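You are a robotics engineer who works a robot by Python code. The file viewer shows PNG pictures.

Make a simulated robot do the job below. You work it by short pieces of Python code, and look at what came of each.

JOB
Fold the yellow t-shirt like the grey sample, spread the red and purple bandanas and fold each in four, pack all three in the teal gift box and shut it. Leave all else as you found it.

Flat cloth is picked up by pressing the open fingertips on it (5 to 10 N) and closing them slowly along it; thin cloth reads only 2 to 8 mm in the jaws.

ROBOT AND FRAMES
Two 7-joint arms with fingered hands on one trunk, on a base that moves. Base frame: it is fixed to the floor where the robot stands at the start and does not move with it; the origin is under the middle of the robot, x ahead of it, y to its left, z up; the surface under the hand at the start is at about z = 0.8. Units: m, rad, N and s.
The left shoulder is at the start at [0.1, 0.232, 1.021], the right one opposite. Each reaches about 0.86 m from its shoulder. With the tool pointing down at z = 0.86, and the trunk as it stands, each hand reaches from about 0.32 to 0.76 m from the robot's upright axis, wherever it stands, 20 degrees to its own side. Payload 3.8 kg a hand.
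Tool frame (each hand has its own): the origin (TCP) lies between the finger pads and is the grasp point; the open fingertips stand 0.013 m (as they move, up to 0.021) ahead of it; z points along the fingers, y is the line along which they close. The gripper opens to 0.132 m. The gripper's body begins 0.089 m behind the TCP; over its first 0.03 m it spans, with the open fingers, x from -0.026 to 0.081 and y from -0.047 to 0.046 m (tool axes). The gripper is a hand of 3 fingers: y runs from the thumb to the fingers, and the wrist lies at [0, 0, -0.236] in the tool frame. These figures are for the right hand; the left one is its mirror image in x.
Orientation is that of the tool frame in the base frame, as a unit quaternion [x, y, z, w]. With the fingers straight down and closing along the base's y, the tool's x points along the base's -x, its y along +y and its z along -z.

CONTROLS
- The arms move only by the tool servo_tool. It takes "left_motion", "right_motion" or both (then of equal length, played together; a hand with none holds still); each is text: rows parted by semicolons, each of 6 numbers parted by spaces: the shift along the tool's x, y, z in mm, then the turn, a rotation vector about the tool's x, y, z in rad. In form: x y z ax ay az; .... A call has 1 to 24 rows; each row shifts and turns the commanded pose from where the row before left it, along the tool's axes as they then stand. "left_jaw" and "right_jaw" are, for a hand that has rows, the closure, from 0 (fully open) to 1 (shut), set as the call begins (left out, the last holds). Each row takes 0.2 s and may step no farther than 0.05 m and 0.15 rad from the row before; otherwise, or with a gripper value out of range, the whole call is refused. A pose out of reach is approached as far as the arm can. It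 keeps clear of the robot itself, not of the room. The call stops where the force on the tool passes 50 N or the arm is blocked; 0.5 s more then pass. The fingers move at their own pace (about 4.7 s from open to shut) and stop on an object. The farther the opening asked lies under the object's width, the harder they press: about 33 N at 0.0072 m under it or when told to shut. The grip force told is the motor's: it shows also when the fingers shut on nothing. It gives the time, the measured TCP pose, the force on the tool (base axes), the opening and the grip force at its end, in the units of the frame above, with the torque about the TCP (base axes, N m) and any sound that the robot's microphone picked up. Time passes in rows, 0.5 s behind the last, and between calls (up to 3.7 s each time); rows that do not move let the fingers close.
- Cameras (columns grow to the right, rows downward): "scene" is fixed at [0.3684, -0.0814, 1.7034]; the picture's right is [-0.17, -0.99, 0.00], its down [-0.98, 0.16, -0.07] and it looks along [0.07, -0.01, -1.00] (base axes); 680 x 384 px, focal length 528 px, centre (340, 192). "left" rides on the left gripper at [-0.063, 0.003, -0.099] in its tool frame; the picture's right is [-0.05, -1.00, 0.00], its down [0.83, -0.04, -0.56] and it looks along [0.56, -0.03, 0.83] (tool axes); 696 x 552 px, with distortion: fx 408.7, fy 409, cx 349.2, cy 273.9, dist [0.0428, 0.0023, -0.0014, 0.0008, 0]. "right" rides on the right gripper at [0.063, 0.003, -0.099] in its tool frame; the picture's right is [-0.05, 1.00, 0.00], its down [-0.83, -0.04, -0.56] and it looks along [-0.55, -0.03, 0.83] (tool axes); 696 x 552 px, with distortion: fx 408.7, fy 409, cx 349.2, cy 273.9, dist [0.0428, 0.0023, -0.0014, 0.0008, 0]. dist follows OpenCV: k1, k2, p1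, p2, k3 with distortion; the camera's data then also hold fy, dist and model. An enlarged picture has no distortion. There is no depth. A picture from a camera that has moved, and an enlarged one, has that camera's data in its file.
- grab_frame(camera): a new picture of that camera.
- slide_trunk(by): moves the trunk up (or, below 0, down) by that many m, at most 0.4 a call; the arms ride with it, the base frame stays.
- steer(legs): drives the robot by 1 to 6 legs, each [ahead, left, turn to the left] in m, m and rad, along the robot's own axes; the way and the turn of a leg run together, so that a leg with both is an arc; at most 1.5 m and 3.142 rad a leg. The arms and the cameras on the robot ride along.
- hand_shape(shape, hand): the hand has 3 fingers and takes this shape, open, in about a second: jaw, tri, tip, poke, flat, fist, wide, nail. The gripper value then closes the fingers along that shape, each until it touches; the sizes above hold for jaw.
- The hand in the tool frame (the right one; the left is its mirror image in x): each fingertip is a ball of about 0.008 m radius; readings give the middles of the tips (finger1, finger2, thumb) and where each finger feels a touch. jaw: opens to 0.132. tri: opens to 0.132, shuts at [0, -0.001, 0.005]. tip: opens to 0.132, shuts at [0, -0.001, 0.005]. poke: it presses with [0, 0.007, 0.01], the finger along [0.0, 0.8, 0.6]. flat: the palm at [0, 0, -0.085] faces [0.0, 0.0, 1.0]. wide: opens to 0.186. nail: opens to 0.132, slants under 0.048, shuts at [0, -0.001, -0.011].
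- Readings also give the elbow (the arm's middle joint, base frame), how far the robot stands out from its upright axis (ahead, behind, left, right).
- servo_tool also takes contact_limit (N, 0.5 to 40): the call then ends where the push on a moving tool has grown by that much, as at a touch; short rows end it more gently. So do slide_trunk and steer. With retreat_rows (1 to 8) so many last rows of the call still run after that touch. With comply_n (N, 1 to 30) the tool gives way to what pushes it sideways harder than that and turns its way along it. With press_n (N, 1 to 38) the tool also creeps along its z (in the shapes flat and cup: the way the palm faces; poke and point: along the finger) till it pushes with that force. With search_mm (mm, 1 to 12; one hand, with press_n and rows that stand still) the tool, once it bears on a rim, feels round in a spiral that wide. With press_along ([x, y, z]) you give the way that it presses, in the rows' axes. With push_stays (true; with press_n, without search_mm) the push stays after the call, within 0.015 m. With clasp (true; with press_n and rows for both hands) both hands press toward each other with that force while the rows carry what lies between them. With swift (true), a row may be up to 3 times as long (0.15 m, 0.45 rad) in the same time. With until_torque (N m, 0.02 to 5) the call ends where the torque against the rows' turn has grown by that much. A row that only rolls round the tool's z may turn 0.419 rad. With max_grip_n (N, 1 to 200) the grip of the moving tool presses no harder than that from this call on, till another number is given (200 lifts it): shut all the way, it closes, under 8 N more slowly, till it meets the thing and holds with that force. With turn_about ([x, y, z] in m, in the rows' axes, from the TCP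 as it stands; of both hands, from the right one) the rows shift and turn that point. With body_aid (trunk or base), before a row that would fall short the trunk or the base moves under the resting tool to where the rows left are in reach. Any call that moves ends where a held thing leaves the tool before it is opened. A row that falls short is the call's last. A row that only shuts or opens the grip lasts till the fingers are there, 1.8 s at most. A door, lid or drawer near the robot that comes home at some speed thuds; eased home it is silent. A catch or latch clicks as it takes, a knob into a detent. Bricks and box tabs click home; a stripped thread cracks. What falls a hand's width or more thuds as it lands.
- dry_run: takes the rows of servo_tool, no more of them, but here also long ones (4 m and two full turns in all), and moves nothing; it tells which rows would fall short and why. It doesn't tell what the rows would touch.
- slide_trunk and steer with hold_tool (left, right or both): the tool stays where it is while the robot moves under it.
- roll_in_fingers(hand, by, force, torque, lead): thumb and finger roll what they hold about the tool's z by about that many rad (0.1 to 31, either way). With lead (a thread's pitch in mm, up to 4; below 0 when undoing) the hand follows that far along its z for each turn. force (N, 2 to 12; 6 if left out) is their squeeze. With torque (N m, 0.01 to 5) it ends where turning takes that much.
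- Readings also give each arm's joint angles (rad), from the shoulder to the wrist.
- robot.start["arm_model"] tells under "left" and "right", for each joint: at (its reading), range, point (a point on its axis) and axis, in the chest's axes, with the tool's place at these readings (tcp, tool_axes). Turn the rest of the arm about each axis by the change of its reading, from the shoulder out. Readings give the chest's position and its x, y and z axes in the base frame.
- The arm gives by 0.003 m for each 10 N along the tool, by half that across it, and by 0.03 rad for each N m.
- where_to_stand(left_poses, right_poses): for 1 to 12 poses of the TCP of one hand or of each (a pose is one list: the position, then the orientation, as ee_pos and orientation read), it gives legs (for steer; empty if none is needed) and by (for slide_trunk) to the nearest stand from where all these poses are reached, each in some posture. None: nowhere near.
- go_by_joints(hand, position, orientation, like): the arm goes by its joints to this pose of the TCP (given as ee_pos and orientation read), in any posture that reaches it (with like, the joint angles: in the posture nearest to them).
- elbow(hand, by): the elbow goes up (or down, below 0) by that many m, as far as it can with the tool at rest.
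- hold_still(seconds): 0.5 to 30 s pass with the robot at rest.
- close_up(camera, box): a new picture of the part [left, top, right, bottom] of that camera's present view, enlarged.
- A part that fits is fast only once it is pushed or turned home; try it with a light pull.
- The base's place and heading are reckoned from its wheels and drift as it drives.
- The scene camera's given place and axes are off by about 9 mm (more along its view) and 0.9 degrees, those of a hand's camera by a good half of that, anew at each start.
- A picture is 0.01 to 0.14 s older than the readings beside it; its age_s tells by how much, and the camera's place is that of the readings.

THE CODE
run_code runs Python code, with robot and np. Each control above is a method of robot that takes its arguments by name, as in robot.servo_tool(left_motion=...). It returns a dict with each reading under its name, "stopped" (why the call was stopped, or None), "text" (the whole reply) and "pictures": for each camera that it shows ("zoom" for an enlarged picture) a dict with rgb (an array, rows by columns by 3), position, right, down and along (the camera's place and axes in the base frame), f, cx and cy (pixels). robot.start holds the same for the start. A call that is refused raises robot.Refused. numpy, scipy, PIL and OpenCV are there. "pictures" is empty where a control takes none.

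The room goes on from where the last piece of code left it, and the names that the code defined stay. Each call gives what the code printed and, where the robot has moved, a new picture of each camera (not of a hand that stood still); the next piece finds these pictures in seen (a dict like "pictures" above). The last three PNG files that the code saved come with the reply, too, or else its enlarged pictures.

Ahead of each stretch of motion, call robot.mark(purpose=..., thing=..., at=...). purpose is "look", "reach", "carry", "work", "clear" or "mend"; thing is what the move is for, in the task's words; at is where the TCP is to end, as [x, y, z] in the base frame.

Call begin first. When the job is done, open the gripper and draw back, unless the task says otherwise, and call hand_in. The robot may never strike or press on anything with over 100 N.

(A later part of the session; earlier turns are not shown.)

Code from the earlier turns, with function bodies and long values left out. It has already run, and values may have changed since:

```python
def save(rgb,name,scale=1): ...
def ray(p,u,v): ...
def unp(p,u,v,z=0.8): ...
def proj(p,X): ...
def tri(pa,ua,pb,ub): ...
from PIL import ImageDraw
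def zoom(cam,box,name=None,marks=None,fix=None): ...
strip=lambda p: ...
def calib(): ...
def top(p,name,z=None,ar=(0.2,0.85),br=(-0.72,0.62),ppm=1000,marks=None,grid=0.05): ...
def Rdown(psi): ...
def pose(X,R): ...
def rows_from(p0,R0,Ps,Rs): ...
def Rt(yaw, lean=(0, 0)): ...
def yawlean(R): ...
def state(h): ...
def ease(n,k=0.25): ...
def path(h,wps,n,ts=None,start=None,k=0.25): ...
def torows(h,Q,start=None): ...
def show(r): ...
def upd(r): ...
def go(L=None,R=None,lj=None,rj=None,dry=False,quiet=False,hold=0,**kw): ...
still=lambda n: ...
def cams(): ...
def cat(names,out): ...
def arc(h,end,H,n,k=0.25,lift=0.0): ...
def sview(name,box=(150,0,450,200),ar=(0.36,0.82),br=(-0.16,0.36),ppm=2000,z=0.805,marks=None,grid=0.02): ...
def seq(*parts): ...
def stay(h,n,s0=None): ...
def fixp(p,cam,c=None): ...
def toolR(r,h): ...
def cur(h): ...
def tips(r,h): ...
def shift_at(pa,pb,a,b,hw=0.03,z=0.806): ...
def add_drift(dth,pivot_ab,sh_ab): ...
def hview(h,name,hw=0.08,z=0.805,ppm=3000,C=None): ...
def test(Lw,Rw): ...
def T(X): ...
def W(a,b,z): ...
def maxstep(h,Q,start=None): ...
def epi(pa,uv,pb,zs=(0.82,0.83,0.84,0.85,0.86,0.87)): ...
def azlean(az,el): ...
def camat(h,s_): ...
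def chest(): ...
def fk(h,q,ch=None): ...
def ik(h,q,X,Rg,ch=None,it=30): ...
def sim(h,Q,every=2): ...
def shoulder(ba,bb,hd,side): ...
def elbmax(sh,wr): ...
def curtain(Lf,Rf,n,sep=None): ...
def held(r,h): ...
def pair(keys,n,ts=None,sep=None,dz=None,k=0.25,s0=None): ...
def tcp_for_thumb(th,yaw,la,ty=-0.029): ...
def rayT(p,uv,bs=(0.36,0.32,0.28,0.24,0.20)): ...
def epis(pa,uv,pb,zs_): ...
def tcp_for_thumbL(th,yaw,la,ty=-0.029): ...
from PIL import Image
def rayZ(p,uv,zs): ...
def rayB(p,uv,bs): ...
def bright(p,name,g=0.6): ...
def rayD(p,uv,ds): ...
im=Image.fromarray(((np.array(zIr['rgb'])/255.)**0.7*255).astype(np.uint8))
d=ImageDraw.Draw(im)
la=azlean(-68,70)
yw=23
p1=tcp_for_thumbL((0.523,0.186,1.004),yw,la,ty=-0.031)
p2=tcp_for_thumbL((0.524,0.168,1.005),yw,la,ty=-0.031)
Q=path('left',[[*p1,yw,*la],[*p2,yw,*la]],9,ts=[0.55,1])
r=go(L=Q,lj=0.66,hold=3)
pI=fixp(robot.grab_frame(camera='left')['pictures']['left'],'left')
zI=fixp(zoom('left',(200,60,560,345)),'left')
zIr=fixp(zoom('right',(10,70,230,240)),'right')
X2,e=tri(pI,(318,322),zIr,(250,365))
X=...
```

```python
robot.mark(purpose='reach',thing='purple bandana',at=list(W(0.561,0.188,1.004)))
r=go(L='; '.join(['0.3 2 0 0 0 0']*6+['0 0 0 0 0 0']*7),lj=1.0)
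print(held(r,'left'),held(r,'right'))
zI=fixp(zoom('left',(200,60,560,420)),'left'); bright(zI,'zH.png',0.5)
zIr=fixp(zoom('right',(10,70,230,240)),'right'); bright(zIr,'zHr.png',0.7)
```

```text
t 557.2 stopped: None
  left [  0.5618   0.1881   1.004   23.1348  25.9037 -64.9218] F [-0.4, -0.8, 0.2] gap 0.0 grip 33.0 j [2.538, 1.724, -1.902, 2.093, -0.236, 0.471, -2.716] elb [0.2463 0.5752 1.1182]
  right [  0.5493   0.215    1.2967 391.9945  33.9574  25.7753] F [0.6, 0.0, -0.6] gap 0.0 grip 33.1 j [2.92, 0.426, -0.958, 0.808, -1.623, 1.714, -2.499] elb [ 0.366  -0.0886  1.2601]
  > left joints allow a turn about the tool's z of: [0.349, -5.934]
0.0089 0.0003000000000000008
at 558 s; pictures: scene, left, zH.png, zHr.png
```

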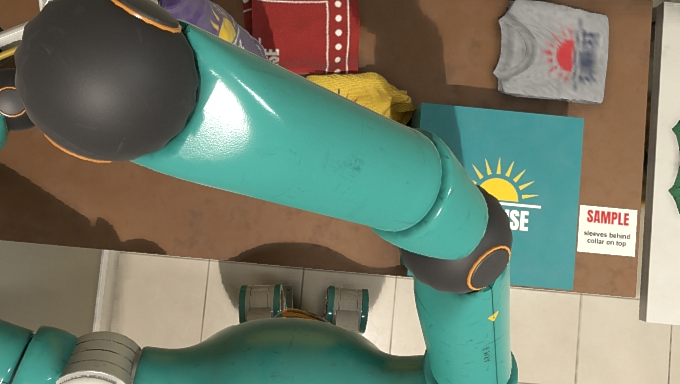

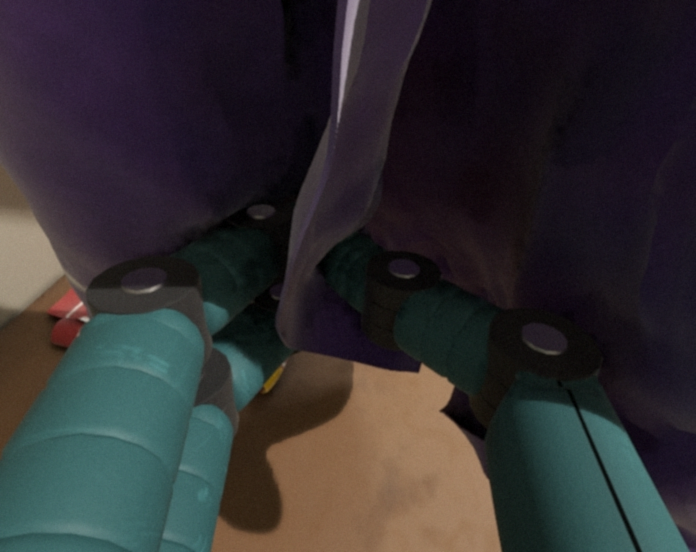

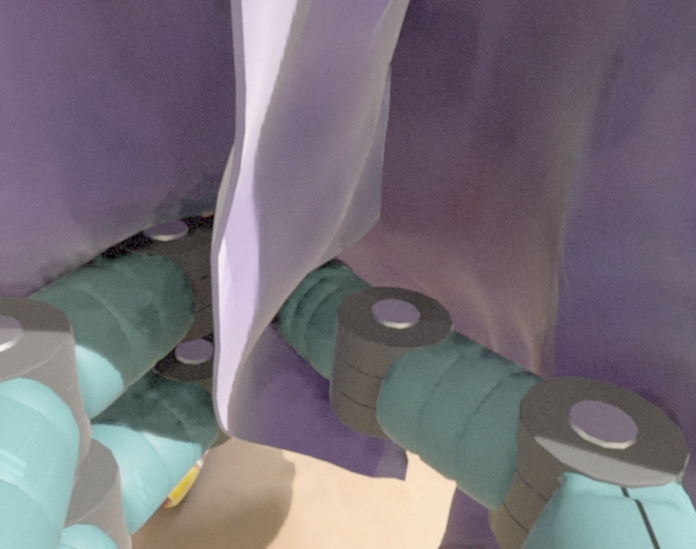

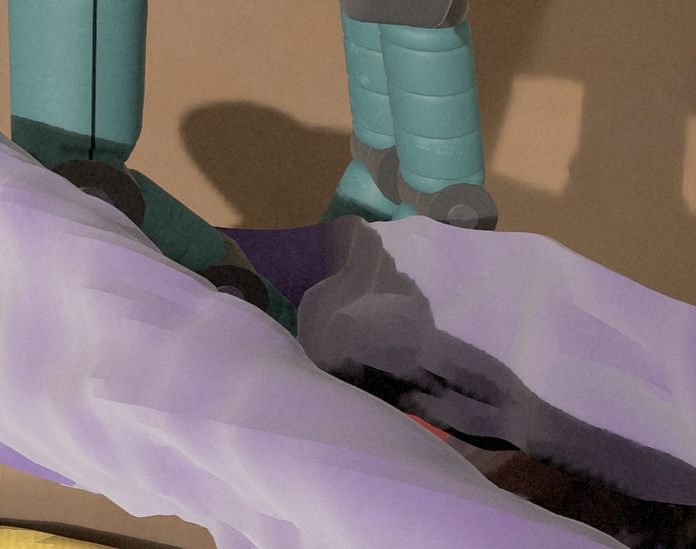

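```python
Lf=(0.665,0.53,1.19,20,37,-8); Rf=(0.665,0.235,1.19,378,38,22)
L,R=curtain(Lf,Rf,22)
print(maxstep('left',L),maxstep('right',R))
print(np.linalg.norm(L[:,:3]-R[:,:3],axis=1).round(3))
sim('left',L,3); sim('right',R,3)
t=go(L,R,dry=True)
```

```text
(np.float64(25.89967374311885), np.float64(0.05622036997388046)) (np.float64(11.865534121985407), np.float64(0.0127))
[0.293 0.291 0.287 0.282 0.277 0.272 0.268 0.264 0.262 0.26  0.26  0.26
 0.262 0.264 0.268 0.272 0.277 0.283 0.288 0.292 0.294 0.295]
0 [0.563 0.191 1.005] elb [0.243 0.576 1.119] wr [0.48  0.396 1.087] q [ 2.55  1.73 -1.91  2.09 -0.25  0.48 -2.7 ] err 0.0001
3 [0.574 0.227 1.014] elb [0.231 0.579 1.122] wr [0.484 0.421 1.116] q [ 2.65  1.76 -1.95  2.01 -0.44  0.61 -2.55] err 0.0
6 [0.591 0.29  1.033] elb [0.22  0.582 1.124] wr [0.491 0.46  1.162] q [ 2.74  1.79 -1.95  1.86 -0.63  0.83 -2.45] err 0.0
9 [0.609 0.358 1.062] elb [0.22  0.579 1.132] wr [0.497 0.501 1.214] q [ 2.81  1.78 -1.92  1.67 -0.76  1.06 -2.46] err 0.0
12 [0.626 0.421 1.102] elb [0.233 0.568 1.149] wr [0.504 0.533 1.27 ] q [ 2.88  1.71 -1.89  1.43 -0.87  1.27 -2.52] err 0.0
15 [0.642 0.473 1.143] elb [0.252 0.548 1.174] wr [0.511 0.551 1.323] q [ 2.92  1.6  -1.88  1.18 -0.98  1.42 -2.63] err 0.0
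18 [0.658 0.514 1.177] elb [0.273 0.523 1.197] wr [0.519 0.559 1.363] q [ 2.95  1.47 -1.89  0.94 -1.09  1.5  -2.77] err 0.0
21 [0.665 0.53  1.19 ] elb [0.283 0.51  1.206] wr [0.523 0.561 1.377] q [ 2.95  1.42 -1.9   0.83 -1.13  1.52 -2.83] err 0.0
0 [0.55  0.215 1.297] elb [ 0.366 -0.086  1.26 ] wr [0.423 0.119 1.471] q [ 2.92  0.42 -0.96  0.8  -1.62  1.71 -2.5 ] err 0.0
3 [0.562 0.217 1.296] elb [ 0.364 -0.08   1.259] wr [0.433 0.122 1.469] q [ 2.92  0.4  -0.97  0.75 -1.64  1.7  -2.52] err 0.0001
6 [0.58  0.214 1.29 ] elb [ 0.368 -0.078  1.255] wr [0.449 0.121 1.463] q [ 2.91  0.4  -0.99  0.71 -1.65  1.68 -2.52] err 0.0
9 [0.6   0.206 1.274] elb [ 0.383 -0.089  1.245] wr [0.466 0.116 1.446] q [ 2.86  0.43 -1.    0.78 -1.67  1.65 -2.47] err 0.0001
12 [0.619 0.203 1.247] elb [ 0.401 -0.101  1.23 ] wr [0.483 0.116 1.419] q [ 2.79  0.47 -1.01  0.88 -1.69  1.62 -2.4 ] err 0.0002
15 [0.639 0.212 1.219] elb [ 0.413 -0.099  1.215] wr [0.5   0.126 1.391] q [ 2.73  0.46 -1.03  0.91 -1.73  1.57 -2.35] err 0.0001
18 [0.657 0.227 1.198] elb [ 0.416 -0.085  1.203] wr [0.516 0.144 1.368] q [ 2.71  0.41 -1.06  0.86 -1.76  1.52 -2.33] err 0.0002
21 [0.665 0.235 1.19 ] elb [ 0.415 -0.075  1.199] wr [0.523 0.153 1.36 ] q [ 2.7   0.38 -1.07  0.81 -1.77  1.5  -2.33] err 0.0
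every row is in reach
left fingertips at the last pose, as now bent (base frame): [[0.786, 0.323, 1.192], [0.784, 0.345, 1.183], [0.781, 0.335, 1.189]]
right fingertips at the last pose, as now bent (base frame): [[0.696, 0.063, 1.186], [0.712, 0.04, 1.188], [0.707, 0.05, 1.194]]
at 561 s; pictures: scene
```

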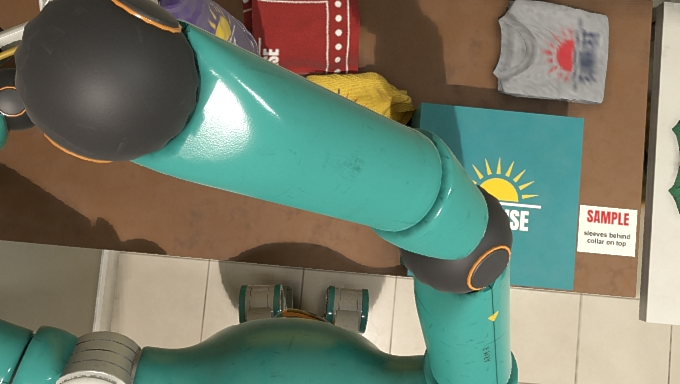

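```python
robot.mark(purpose='work',thing='purple bandana',at=list(W(*Lf[:3])))
r=go(L,R,hold=2,contact_limit=None) if False else go(L,R,hold=2)
print(held(r,'left'),held(r,'right'))
```

```text
t 566.1 stopped: None
  left [ 0.6641  0.529   1.1905 19.7012 37.305  -7.9311] F [-1.6, -5.9, -1.2] gap 0.0 grip 32.5 j [2.714, 1.438, -1.426, 0.859, -1.381, 1.632, -2.786] elb [0.3005 0.5164 1.1821]
  right [  0.6644   0.2383   1.1898 378.0383  38.1395  22.5614] F [2.2, 6.3, 0.2] gap 0.0 grip 33.6 j [2.691, 0.375, -1.044, 0.82, -1.794, 1.497, -2.325] elb [ 0.4165 -0.0759  1.1972]
  > left joints allow a turn about the tool's z of: [0.175, -5.76]
  > right joints allow a turn about the tool's z of: [5.411, -0.698]
0.0049 -0.0014999999999999996
at 566 s; pictures: scene, right, left
```

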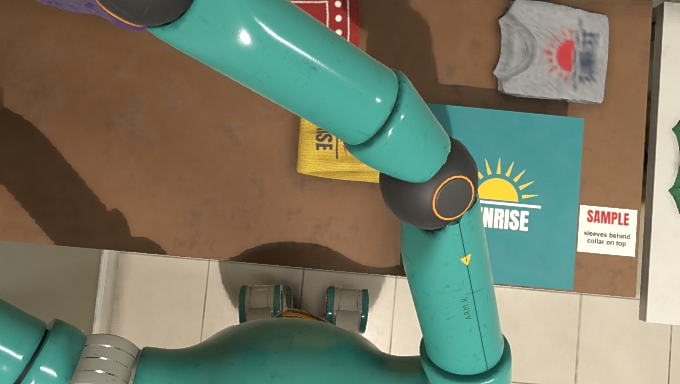

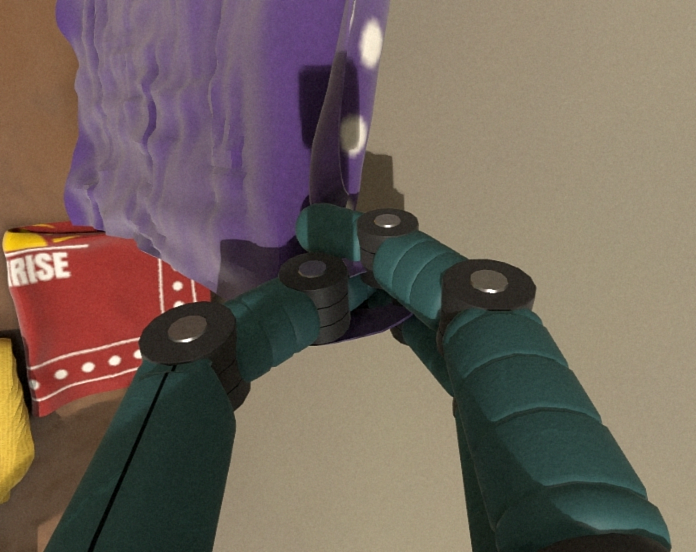

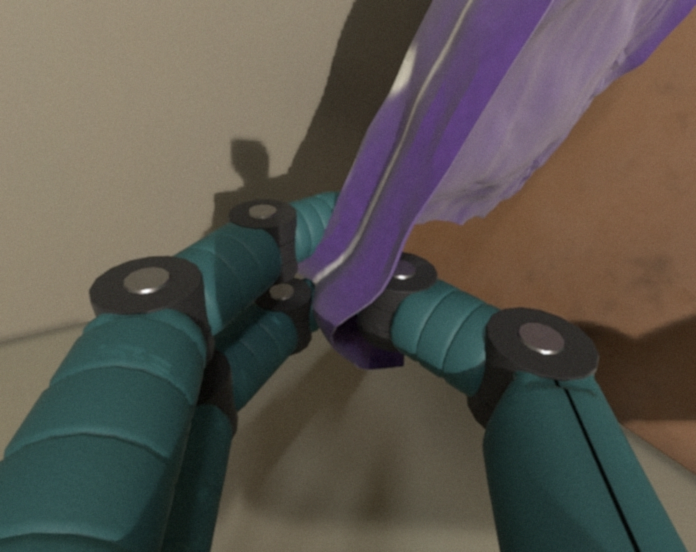

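```python
mid=[(0.712,1.168,42),(0.70,1.128,42),(0.62,1.06,36),(0.50,0.95,30),(0.41,0.865,26),(0.368,0.828,24)]
ts=[0.14,0.24,0.43,0.68,0.87,1]
yl=[20,20,22,25,28,30]; lbL=[-8,-8,-6,-3,0,0]
yr=[378,378,376,374,372,370]; lbR=[24,24,22,20,16,14]
L=path('left',[[a,0.533,z,y,l,lb] for (a,z,l),y,lb in zip(mid,yl,lbL)],24,ts=ts,k=0.15)
R=path('right',[[a,0.250,z-0.002,y,l,lb] for (a,z,l),y,lb in zip(mid,yr,lbR)],24,ts=ts,k=0.15)
print(maxstep('left',L),maxstep('right',R))
sim('left',L,3); sim('right',R,3)
t=go(L,R,dry=True)
```

```text
(np.float64(32.39804006417672), np.float64(0.03572814016989969)) (np.float64(32.39866355268377), np.float64(0.03692830892418444))
0 [0.67  0.529 1.19 ] elb [0.301 0.516 1.182] wr [0.526 0.56  1.375] q [ 2.71  1.43 -1.43  0.84 -1.38  1.62 -2.8 ] err 0.0001
3 [0.711 0.533 1.171] elb [0.316 0.512 1.171] wr [0.554 0.563 1.345] q [ 2.62  1.4  -1.42  0.8  -1.36  1.47 -2.83] err 0.0
6 [0.694 0.533 1.118] elb [0.279 0.552 1.141] wr [0.537 0.563 1.292] q [ 2.51  1.58 -1.42  1.13 -1.33  1.35 -2.71] err 0.0
9 [0.631 0.533 1.069] elb [0.224 0.582 1.122] wr [0.49  0.557 1.257] q [ 2.48  1.79 -1.45  1.46 -1.33  1.37 -2.57] err 0.0
12 [0.565 0.533 1.01 ] elb [0.161 0.599 1.1  ] wr [0.436 0.551 1.208] q [ 2.44  2.   -1.48  1.77 -1.34  1.33 -2.47] err 0.0
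15 [0.497 0.533 0.947] elb [0.095 0.601 1.079] wr [0.379 0.544 1.152] q [ 2.39  2.22 -1.55  2.04 -1.38  1.27 -2.41] err 0.0
18 [0.428 0.533 0.882] elb [0.028 0.587 1.064] wr [0.321 0.534 1.093] q [ 2.32  2.43 -1.64  2.27 -1.47  1.19 -2.37] err 0.0
21 [0.379 0.533 0.837] elb [-0.013  0.557  1.105] wr [0.281 0.533 1.052] q [ 1.99  2.56 -1.59  2.39 -1.44  0.95 -2.41] err 0.0001
23 [0.368 0.533 0.828] elb [-0.009  0.552  1.123] wr [0.279 0.532 1.044] q [ 1.88  2.56 -1.57  2.39 -1.43  0.88 -2.41] err 0.0052
0 [0.67  0.24  1.189] elb [ 0.417 -0.071  1.196] wr [0.527 0.155 1.357] q [ 2.69  0.37 -1.05  0.8  -1.8   1.48 -2.34] err 0.0001
3 [0.711 0.25  1.169] elb [ 0.422 -0.06   1.179] wr [0.558 0.162 1.326] q [ 2.64  0.32 -1.07  0.71 -1.85  1.35 -2.39] err 0.0
6 [0.694 0.25  1.116] elb [ 0.449 -0.095  1.153] wr [0.541 0.163 1.274] q [ 2.53  0.43 -1.11  1.05 -1.91  1.35 -2.18] err 0.0
9 [0.631 0.25  1.067] elb [ 0.46  -0.113  1.139] wr [0.493 0.167 1.24 ] q [ 2.48  0.48 -1.11  1.34 -1.89  1.45 -1.94] err 0.0
12 [0.565 0.25  1.008] elb [ 0.468 -0.119  1.12 ] wr [0.439 0.169 1.191] q [ 2.41  0.49 -1.13  1.6  -1.89  1.51 -1.69] err 0.0
15 [0.497 0.25  0.945] elb [ 0.473 -0.109  1.096] wr [0.382 0.173 1.137] q [ 2.35  0.44 -1.17  1.82 -1.92  1.55 -1.44] err 0.0
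18 [0.428 0.25  0.88 ] elb [ 0.469 -0.077  1.07 ] wr [0.323 0.184 1.081] q [ 2.31  0.33 -1.24  1.94 -1.95  1.61 -1.2 ] err 0.0
21 [0.379 0.25  0.835] elb [ 0.461 -0.047  1.048] wr [0.282 0.193 1.043] q [ 2.27  0.22 -1.29  1.98 -1.96  1.65 -1.03] err 0.0
23 [0.368 0.25  0.826] elb [ 0.458 -0.04   1.043] wr [0.273 0.195 1.035] q [ 2.26  0.19 -1.31  1.99 -1.97  1.65 -0.99] err 0.0
left hand would fall short: row 23 (row 23: joint 2 at its end (1 is at the shoulder); short by 0.012 m and 0.017 rad; another posture of the arm reaches the last pose; with body_aid the robot looks for a place from which the rows are in reach)
left fingertips at the last pose, as now bent (base frame): [[0.506, 0.404, 0.826], [0.493, 0.425, 0.821], [0.496, 0.415, 0.828]]
right fingertips at the last pose, as now bent (base frame): [[0.414, 0.153, 0.825], [0.424, 0.128, 0.822], [0.423, 0.139, 0.83]]
at 570 s; pictures: scene
```

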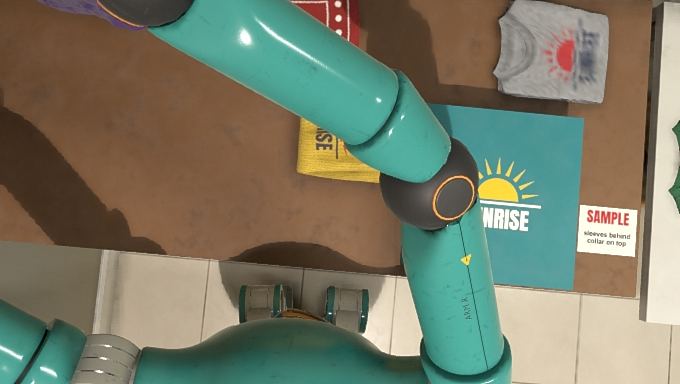

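```python
mid=[(0.716,1.168,42),(0.704,1.128,42),(0.625,1.06,36),(0.505,0.95,30),(0.415,0.865,25),(0.374,0.828,20)]
lbL=[-8,-8,-6,-4,-3,-3]
L=path('left',[[a,0.533,z,y,l,lb] for (a,z,l),y,lb in zip(mid,yl,lbL)],24,ts=ts,k=0.15)
R=path('right',[[a,0.250,z-0.002,y,l+3,lb] for (a,z,l),y,lb in zip(mid,yr,lbR)],24,ts=ts,k=0.15)
t=go(L,R,dry=True)
if t.startswith('every row'):
    robot.mark(purpose='work',thing='purple bandana',at=list(W(*L[-1,:3])))
    r=go(L,R)
    print(held(r,'left'),held(r,'right'))
```

```text
every row is in reach
left fingertips at the last pose, as now bent (base frame): [[0.512, 0.403, 0.825], [0.499, 0.424, 0.82], [0.502, 0.414, 0.829]]
right fingertips at the last pose, as now bent (base frame): [[0.42, 0.151, 0.825], [0.43, 0.126, 0.822], [0.429, 0.137, 0.829]]
t 579.2 stopped: None
  left [ 0.3729  0.5307  0.8275 30.1851 20.1638 -3.0055] F [-0.2, -0.7, -0.5] gap 0.0 grip 33.2 j [2.271, 2.545, -1.758, 2.335, -1.459, 1.175, -2.412] elb [-0.0033  0.5719  1.0571]
  right [  0.3732   0.2454   0.8276 369.8353  22.8648  13.8314] F [0.8, 0.5, 0.2] gap 0.0 grip 32.9 j [2.248, 0.216, -1.286, 1.991, -1.955, 1.656, -1.016] elb [ 0.4612 -0.0504  1.0379]
  > left joints allow a turn about the tool's z of: [0.524, -5.411]
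  > right joints allow a turn about the tool's z of: [4.189, -2.094]
0.0043 -0.0014999999999999996
at 579 s; pictures: scene, right, left
```

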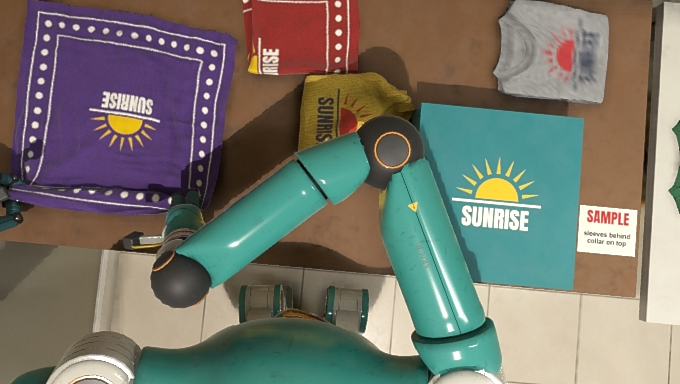

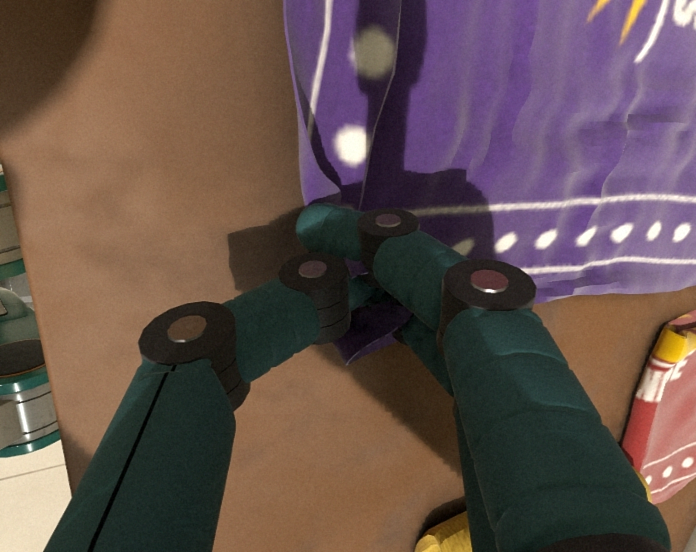

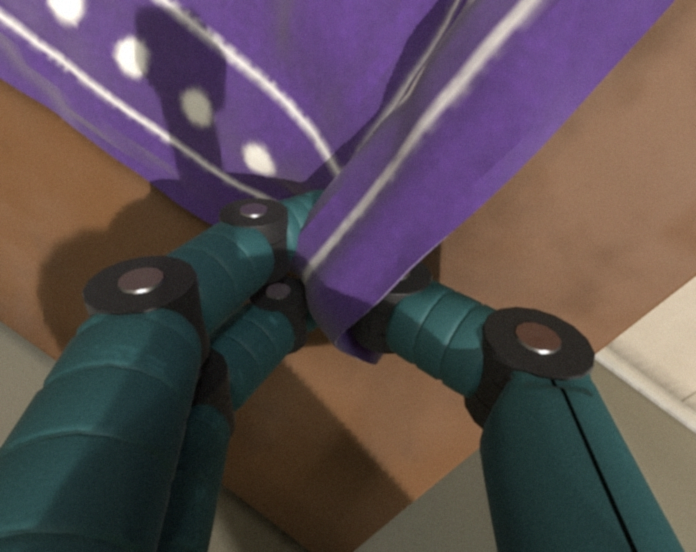

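```python
sview('sv.png',box=(0,0,300,250),ar=(0.28,0.78),br=(0.14,0.64),ppm=1500,z=0.805,marks=T(np.vstack([tips(r,'left'),tips(r,'right')])))
```

```text
at 580 s; pictures: sv.png
```

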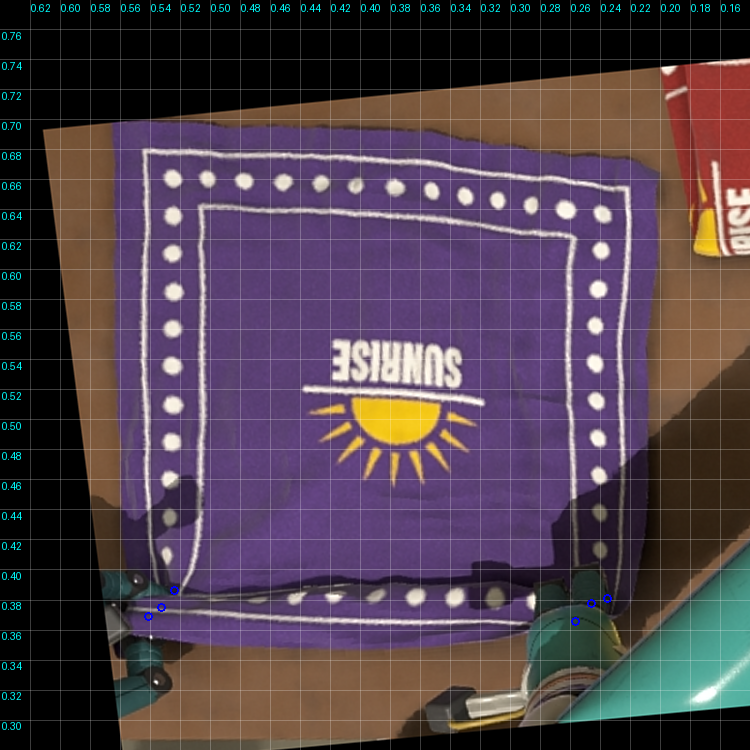

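```python
L=path('left',[[0.364,0.536,0.823,30,15,-3],[0.345,0.540,0.828,28,6,-3],[0.345,0.542,0.865,24,3,-3],[0.43,0.543,0.895,14,3,-2],[0.505,0.541,0.885,6,3,0]],24,ts=[0.14,0.42,0.58,0.8,1],k=0.15)
R=path('right',[[0.360,0.243,0.822,369,22,13],[0.328,0.238,0.826,367,20,12],[0.325,0.236,0.865,365,14,10],[0.41,0.233,0.895,362,7,8],[0.485,0.232,0.885,360,3,5]],24,ts=[0.14,0.42,0.58,0.8,1],k=0.15)
print(maxstep('left',L),maxstep('right',R))
t=go(L,R,dry=True)
if t.startswith('every row'):
    robot.mark(purpose='clear',thing='purple bandana',at=list(W(*L[-1,:3])))
    r=go(L,R,lj=0.70,rj=0.70)
    sview('sv.png',box=(0,0,300,250),ar=(0.28,0.78),br=(0.14,0.64),ppm=1500,z=0.805,marks=T(np.vstack([tips(r,'left'),tips(r,'right')])))
```

```text
(np.float64(24.476885014233325), np.float64(0.041063974478854334)) (np.float64(24.469903963849145), np.float64(0.04073106922240073))
every row is in reach
left fingertips at the last pose, as now bent (base frame): [[0.636, 0.375, 0.878], [0.634, 0.4, 0.879], [0.633, 0.388, 0.886]]
right fingertips at the last pose, as now bent (base frame): [[0.525, 0.109, 0.884], [0.53, 0.083, 0.878], [0.534, 0.094, 0.885]]
t 584.8 stopped: None
  left [ 0.5057  0.5409  0.8841  6.0825  2.7937 -0.3771] F [0.1, 0.4, 0.5] gap 0.0384 grip 0.0 j [2.157, 1.88, -1.48, 1.723, -1.312, 1.578, -2.765] elb [0.2031 0.5933 1.0958]
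  right [  0.4851   0.2325   0.8845 359.9573   3.0179   4.9048] F [0.5, -0.1, 0.1] gap 0.0406 grip 0.1 j [2.255, 0.321, -1.117, 1.429, -1.555, 1.705, -1.48] elb [ 0.4718 -0.0818  1.0541]
  > left joints allow a turn about the tool's z of: [0.175, -5.76]
  > right joints allow a turn about the tool's z of: [4.538, -1.396]
at 585 s; pictures: scene, right, left, sv.png
```

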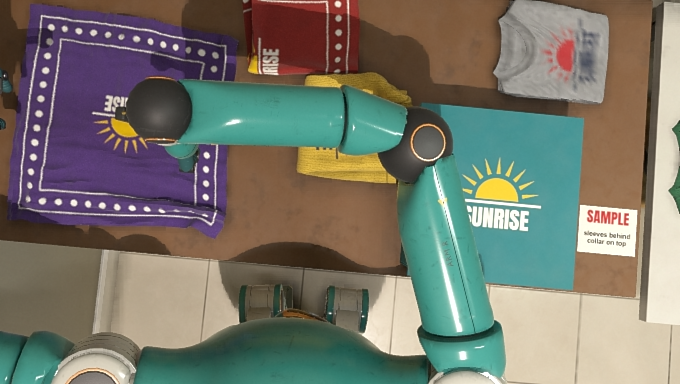

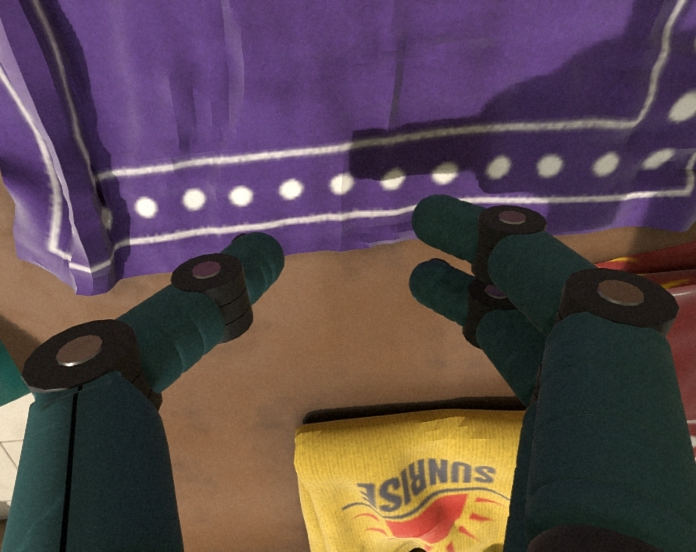

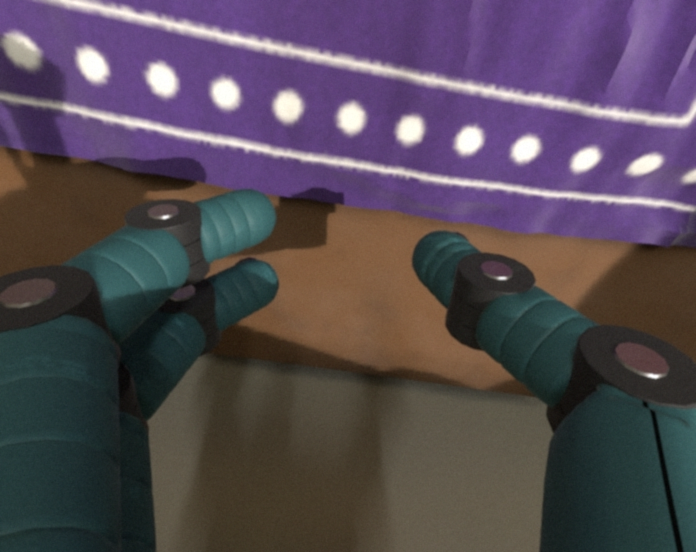

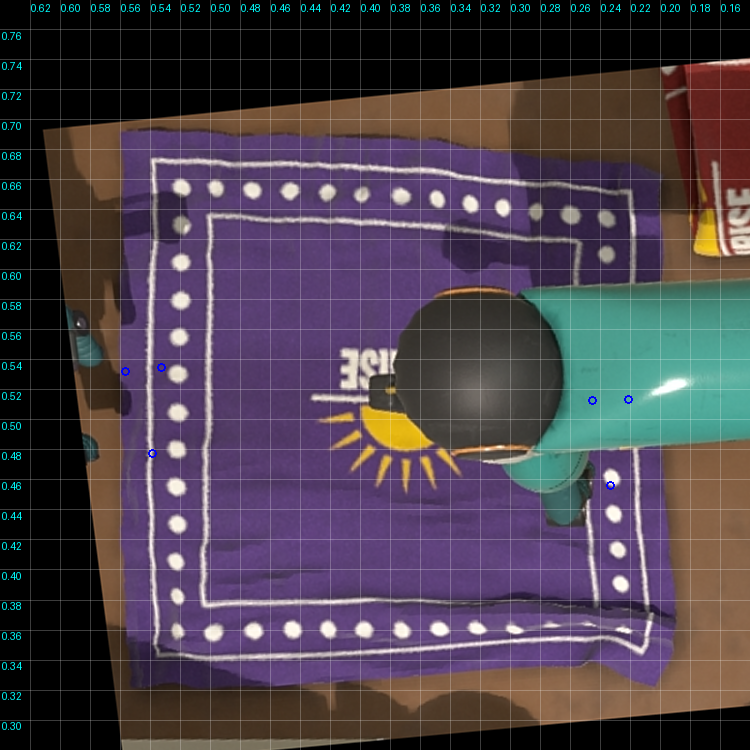

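```python
for h in ('left','right'):
    p=fixp(robot.grab_frame(camera=h)['pictures'][h],h); s_=state(h)
    top(p,h+'_t.png',z=0.804,ar=(0.30,0.72),br=(s_[1]-0.06,s_[1]+0.06),ppm=2000,grid=0.02,marks=T(tips(r,h)))
a=Image.open('left_t.png');b=Image.open('right_t.png'); im=Image.new('RGB',(a.width+b.width,a.height)); im.paste(a,(0,0)); im.paste(b,(a.width,0)); im.save('both.png')
import os; os.remove('left_t.png'); os.remove('right_t.png')
```

```text
at 585 s; pictures: both.png
```

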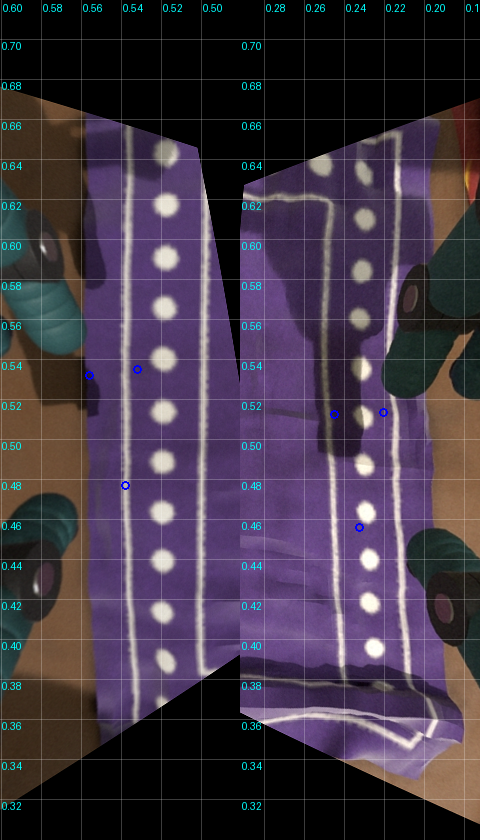

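```python
Lw=[0.508,0.532,0.8195,2,0,0]; Rw=[0.481,0.223,0.8145,358,0,0]
L=path('left',[Lw],7); R=path('right',[Rw],7)
t=go(L,R,dry=True)
if t.startswith('every row'):
    robot.mark(purpose='reach',thing='purple bandana',at=list(W(*Lw[:3])))
    r=go(L,R,quiet=True)
    r=go(still(3),still(3),press_n=6.5)
    r=go(still(10),still(10),lj=1,rj=1,press_n=6.5)
    print(held(r,'left'),held(r,'right'))
```

```text
every row is in reach
left fingertips at the last pose, as now bent (base frame): [[0.655, 0.361, 0.815], [0.661, 0.384, 0.814], [0.603, 0.386, 0.815]]
right fingertips at the last pose, as now bent (base frame): [[0.553, 0.09, 0.81], [0.545, 0.067, 0.81], [0.495, 0.096, 0.811]]
t 587.7 stopped: None
  left [0.5084 0.5329 0.8178 2.3405 0.2702 0.3703] F [1.2, 1.2, 5.6] gap 0.0413 grip 0.1 j [2.032, 1.831, -1.532, 1.754, -1.349, 1.435, -2.793] elb [0.2189 0.5928 1.0871]
  right [  0.4806   0.2225   0.8128 358.2609  -0.0901   0.0708] F [1.0, -0.3, 8.6] gap 0.0406 grip 0.2 j [2.159, 0.281, -1.208, 1.405, -1.587, 1.681, -1.466] elb [ 0.4724 -0.0765  1.017 ]
  > left joints allow a turn about the tool's z of: [0.175, -5.76]
  > right joints allow a turn about the tool's z of: [4.538, -1.396]
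t 592.3 stopped: None
  left [0.5084 0.5324 0.8177 2.4301 0.1349 0.1851] F [-0.4, 0.7, 8.7] gap 0.0 grip 33.0 j [2.028, 1.827, -1.529, 1.751, -1.346, 1.436, -2.794] elb [0.2201 0.592  1.086 ]
  right [  0.4805   0.2224   0.8128 358.1687  -0.0901   0.0709] F [1.6, -0.1, 5.3] gap 0.0 grip 33.0 j [2.159, 0.283, -1.208, 1.407, -1.587, 1.679, -1.466] elb [ 0.4724 -0.0765  1.017 ]
  > left joints allow a turn about the tool's z of: [0.175, -5.76]
  > right joints allow a turn about the tool's z of: [4.538, -1.396]
0.011600000000000001 0.008199999999999999
at 592 s; pictures: scene, right, left
```

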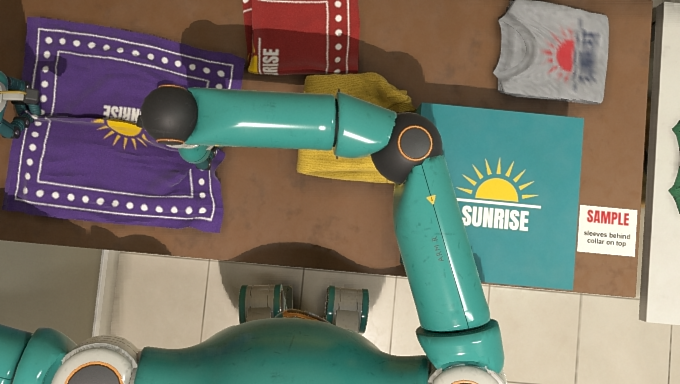

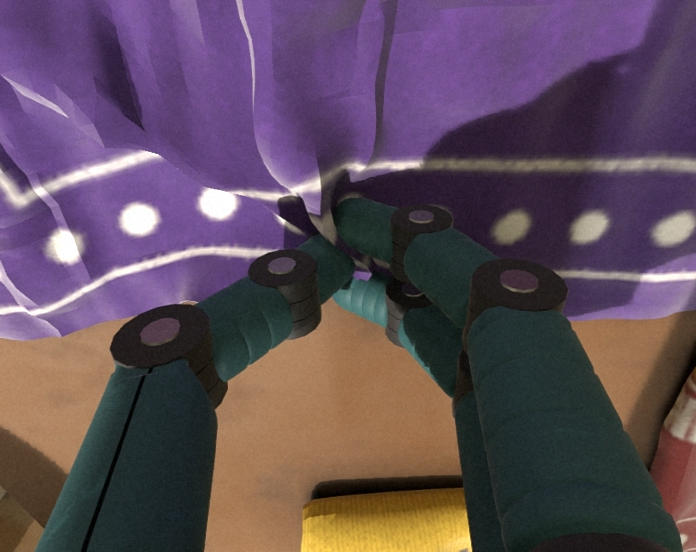

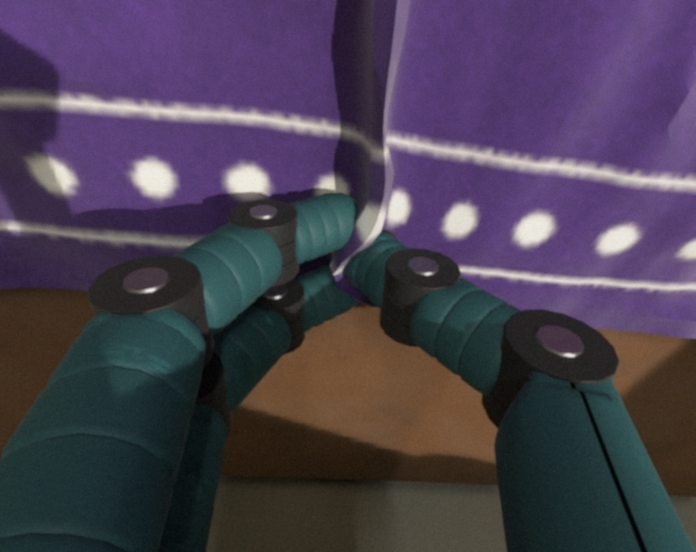

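```python
L=path('left',[[0.503,0.530,0.90,3,0,0],[0.485,0.518,0.99,8,0,0],[0.44,0.488,1.022,12,0,0],[0.398,0.462,1.018,14,-2,0]],20,ts=[0.27,0.53,0.77,1])
R=path('right',[[0.485,0.222,0.895,359,0,2],[0.477,0.210,0.985,361,0,4],[0.438,0.180,1.017,362,0,6],[0.398,0.154,1.013,362,-2,6]],20,ts=[0.27,0.53,0.77,1])
print(np.linalg.norm(L[:,:3]-R[:,:3],axis=1).round(3))
t=go(L,R,dry=True)
if t.startswith('every row'):
    robot.mark(purpose='work',thing='purple bandana',at=list(W(*L[-1,:3])))
    r=go(L,R,hold=2)
    print(held(r,'left'),held(r,'right'))
```

```text
[0.311 0.311 0.311 0.31  0.31  0.309 0.308 0.308 0.308 0.308 0.308 0.308
 0.308 0.308 0.308 0.308 0.308 0.308 0.308 0.308]
left hand would fall short: row 16, 17, 19 (row 16: joint 1, 6 at its end (1 is at the shoulder); short by 0.008 m and 0.017 rad; another posture of the arm reaches the last pose; with body_aid the robot looks for a place from which the rows are in reach)
left fingertips at the last pose, as now bent (base frame): [[0.51, 0.329, 1.01], [0.508, 0.353, 1.01], [0.498, 0.342, 1.011]]
right fingertips at the last pose, as now bent (base frame): [[0.43, 0.056, 1.006], [0.422, 0.033, 1.005], [0.418, 0.046, 1.007]]
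at 592 s; pictures: scene
```

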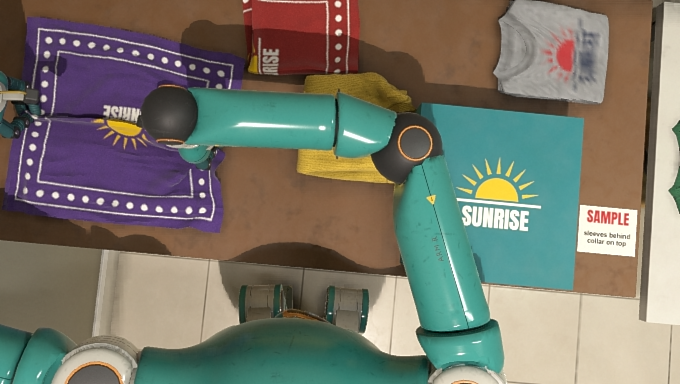

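```python
L=path('left',[[0.503,0.530,0.90,3,4,0],[0.485,0.518,0.99,7,12,3],[0.44,0.488,1.02,10,17,5],[0.398,0.462,1.012,12,18,6]],20,ts=[0.27,0.53,0.77,1])
R=path('right',[[0.485,0.222,0.895,359,4,2],[0.477,0.210,0.985,361,10,5],[0.438,0.180,1.015,362,14,8],[0.398,0.154,1.007,362,15,10]],20,ts=[0.27,0.53,0.77,1])
t=go(L,R,dry=True)
if t.startswith('every row'):
    robot.mark(purpose='work',thing='purple bandana',at=list(W(*L[-1,:3])))
    r=go(L,R,hold=2)
    print(held(r,'left'),held(r,'right'))
```

```text
every row is in reach
left fingertips at the last pose, as now bent (base frame): [[0.511, 0.329, 1.005], [0.51, 0.353, 1.005], [0.5, 0.342, 1.002]]
right fingertips at the last pose, as now bent (base frame): [[0.431, 0.055, 1.002], [0.424, 0.033, 0.998], [0.42, 0.046, 1.0]]
t 596.9 stopped: None
  left [ 0.3977  0.4633  1.0086 11.6346 17.7679  5.865 ] F [0.0, 0.6, -0.2] gap 0.0 grip 32.8 j [2.405, 2.136, -1.136, 2.246, -1.21, 1.815, -2.299] elb [0.1166 0.5992 1.0949]
  right [  0.3979   0.1553   1.0042 361.6834  14.7771   9.5456] F [0.7, 0.3, -0.1] gap 0.0 grip 33.0 j [2.529, 0.602, -1.037, 1.939, -1.337, 1.712, -1.152] elb [ 0.4529 -0.1532  1.1629]
  > left joints allow a turn about the tool's z of: [0.698, -5.585]
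  > right joints allow a turn about the tool's z of: [4.189, -1.745]
0.010100000000000001 0.0083
at 597 s; pictures: scene, right, left
```

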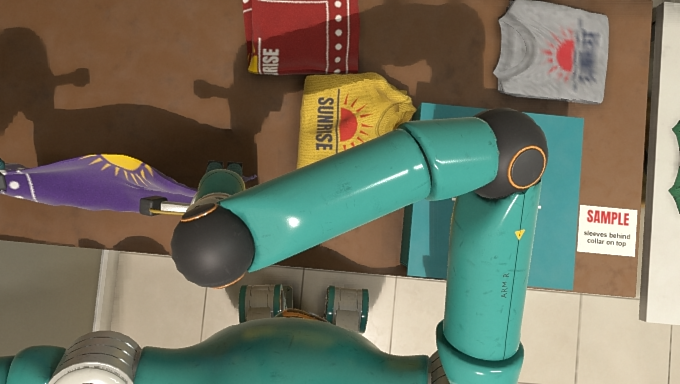

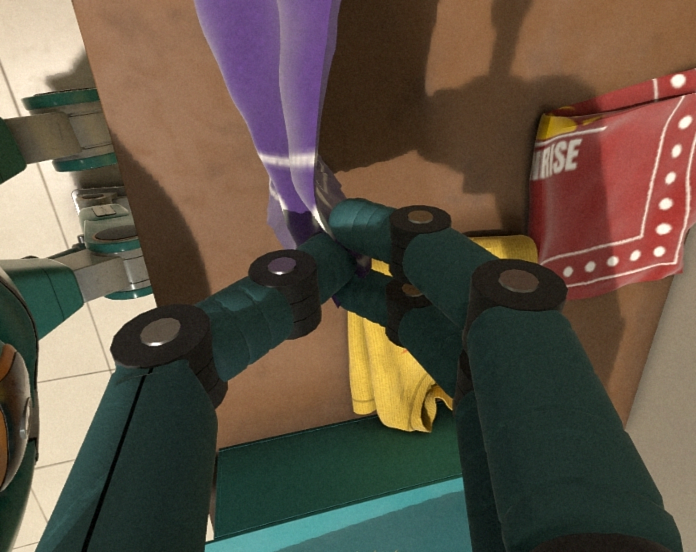

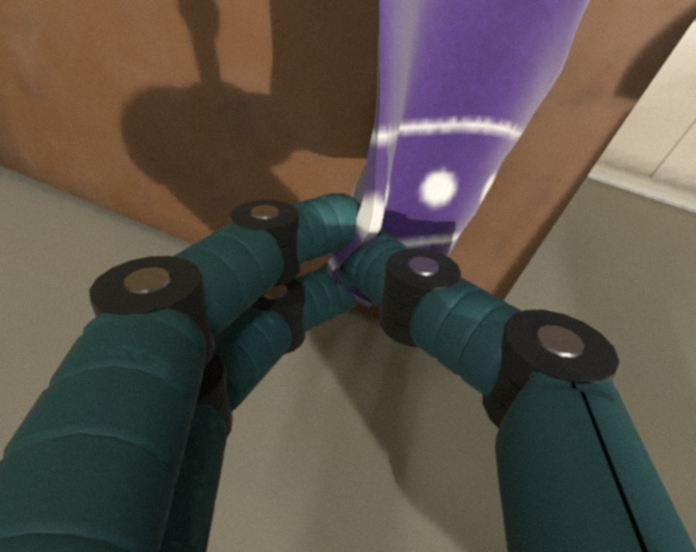

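```python
mid=[(0.404,0.975,15),(0.425,0.95,10),(0.468,0.915,2),(0.532,0.865,-11),(0.582,0.831,-19)]
ts=[0.18,0.33,0.53,0.79,1]
L=path('left',[[a,0.462,z,y,l,lb] for (a,z,l),y,lb in zip(mid,[11,10,8,6,5],[6,5,4,2,0])],18,ts=ts)
R=path('right',[[a,0.154,z-0.004,y,l,lb] for (a,z,l),y,lb in zip(mid,[361,361,360,360,360],[10,10,9,8,8])],18,ts=ts)
t=go(L,R,dry=True)
if t.startswith('every row'):
    robot.mark(purpose='work',thing='purple bandana',at=list(W(*L[-1,:3])))
    r=go(L,R)
    print(held(r,'left'),held(r,'right'))
    sview('sv.png',box=(20,20,320,270),ar=(0.28,0.72),br=(0.06,0.56),ppm=1500,z=0.808)
```

```text
every row is in reach
left fingertips at the last pose, as now bent (base frame): [[0.683, 0.279, 0.826], [0.686, 0.303, 0.827], [0.675, 0.293, 0.83]]
right fingertips at the last pose, as now bent (base frame): [[0.608, 0.007, 0.824], [0.6, -0.016, 0.822], [0.596, -0.003, 0.827]]
t 601.1 stopped: None
  left [  0.5822   0.4624   0.8314   5.219  -18.7717  -0.0257] F [-0.1, 0.5, 1.0] gap 0.0 grip 32.8 j [2.068, 1.307, -1.477, 1.187, -1.279, 1.845, -2.759] elb [0.3661 0.5152 1.061 ]
  right [  0.5829   0.1553   0.8273 360.2253 -18.5475   8.1406] F [0.6, 0.0, -0.1] gap 0.0 grip 32.7 j [2.128, 0.424, -1.182, 0.965, -1.29, 1.712, -2.047] elb [ 0.4848 -0.1228  1.0182]
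  > left joints allow a turn about the tool's z of: [0.175, -5.934]
  > right joints allow a turn about the tool's z of: [5.236, -0.873]
0.0108 0.008
at 601 s; pictures: scene, right, left, sv.png
```

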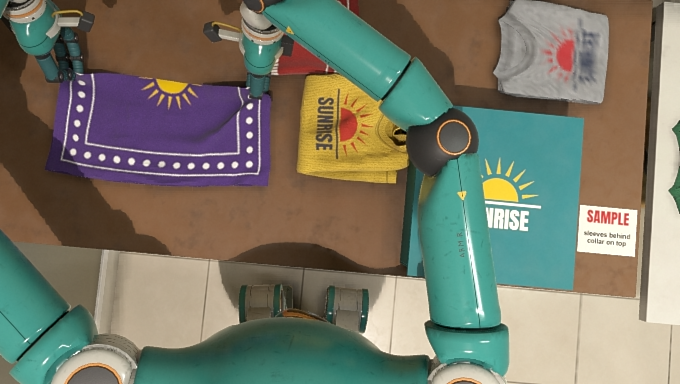

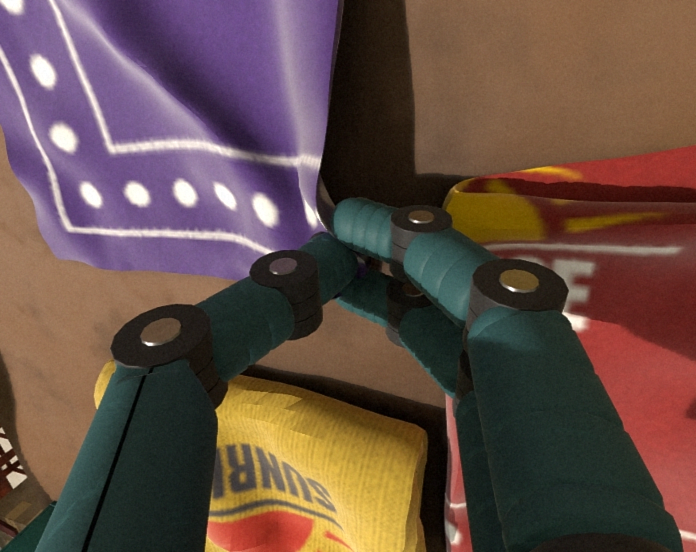

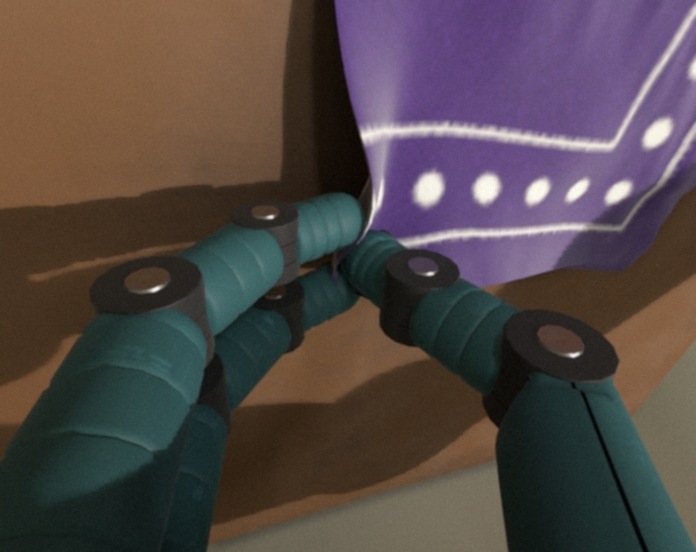

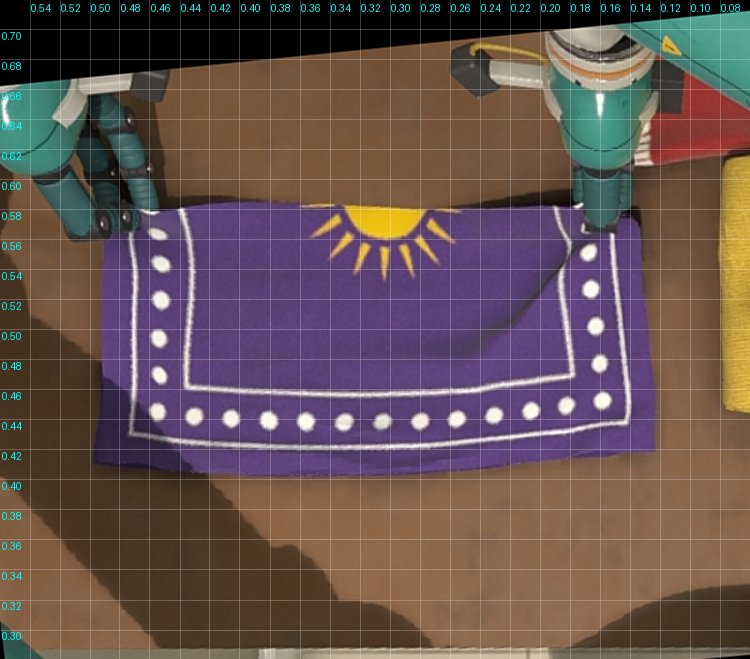

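```python
# release and rise
L=path('left',[[0.590,0.463,0.828,5,-19,0],[0.597,0.462,0.845,8,-18,0],[0.59,0.44,0.895,30,-14,0]],13,ts=[0.42,0.65,1],k=0.1)
R=path('right',[[0.586,0.154,0.826,360,-19,8],[0.590,0.153,0.845,357,-17,8],[0.57,0.16,0.90,325,-10,8]],13,ts=[0.42,0.65,1],k=0.1)
L2=path('left',[[0.575,0.37,0.905,68,-10,0],[0.562,0.307,0.875,92,-6,0]],18,start=L[-1],ts=[0.5,1],k=0.2)
R2=path('right',[[0.48,0.21,0.915,210,0,8],[0.438,0.307,0.875,92,6,3]],18,start=R[-1],ts=[0.5,1],k=0.2)
print(maxstep('left',L),maxstep('right',R))
t=go(np.vstack([L[[4,8,12]],L2]),np.vstack([R[[4,8,12]],R2]),dry=True)
if t.startswith('every row'):
    robot.mark(purpose='clear',thing='purple bandana',at=list(W(*L[-1,:3])))
    r=go(L,R,lj=0.74,rj=0.78,swift=max(maxstep('left',L)[1],maxstep('right',R)[1])>0.149,quiet=True)
    if not r['stopped']:
        robot.mark(purpose='reach',thing='purple bandana',at=list(W(*L2[-1,:3])))
        r=go(L2,R2,lj=0.68,rj=0.68,swift=True)
    else: show(r)
```

```text
(np.float64(15.590522762242452), np.float64(0.11878017511352641)) (np.float64(16.60968693263061), np.float64(0.17595931347899718))
every row is in reach
left fingertips at the last pose, as now bent (base frame): [[0.634, 0.147, 0.869], [0.611, 0.152, 0.872], [0.621, 0.14, 0.872]]
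right fingertips at the last pose, as now bent (base frame): [[0.493, 0.185, 0.87], [0.516, 0.179, 0.874], [0.503, 0.175, 0.873]]
t 608.2 stopped: None
  left [ 0.5616  0.3064  0.8746 91.8339 -6.2961  0.2053] F [0.4, 0.6, 0.8] gap 0.0426 grip 0.1 j [2.295, 1.299, -1.538, 1.689, -1.204, 1.627, -0.721] elb [0.3647 0.5014 1.1079]
  right [ 0.4378  0.307   0.8753 91.8339  6.1363  3.1346] F [0.5, -0.1, -0.2] gap 0.0419 grip 0.1 j [2.913, 0.08, -1.937, 1.229, -0.698, 1.114, 3.005] elb [0.3548 0.0141 1.2012]
  > left joints allow a turn about the tool's z of: [2.269, -3.84]
  > right joints allow a turn about the tool's z of: [0.0, -6.109]
at 608 s; pictures: scene, right, left
```

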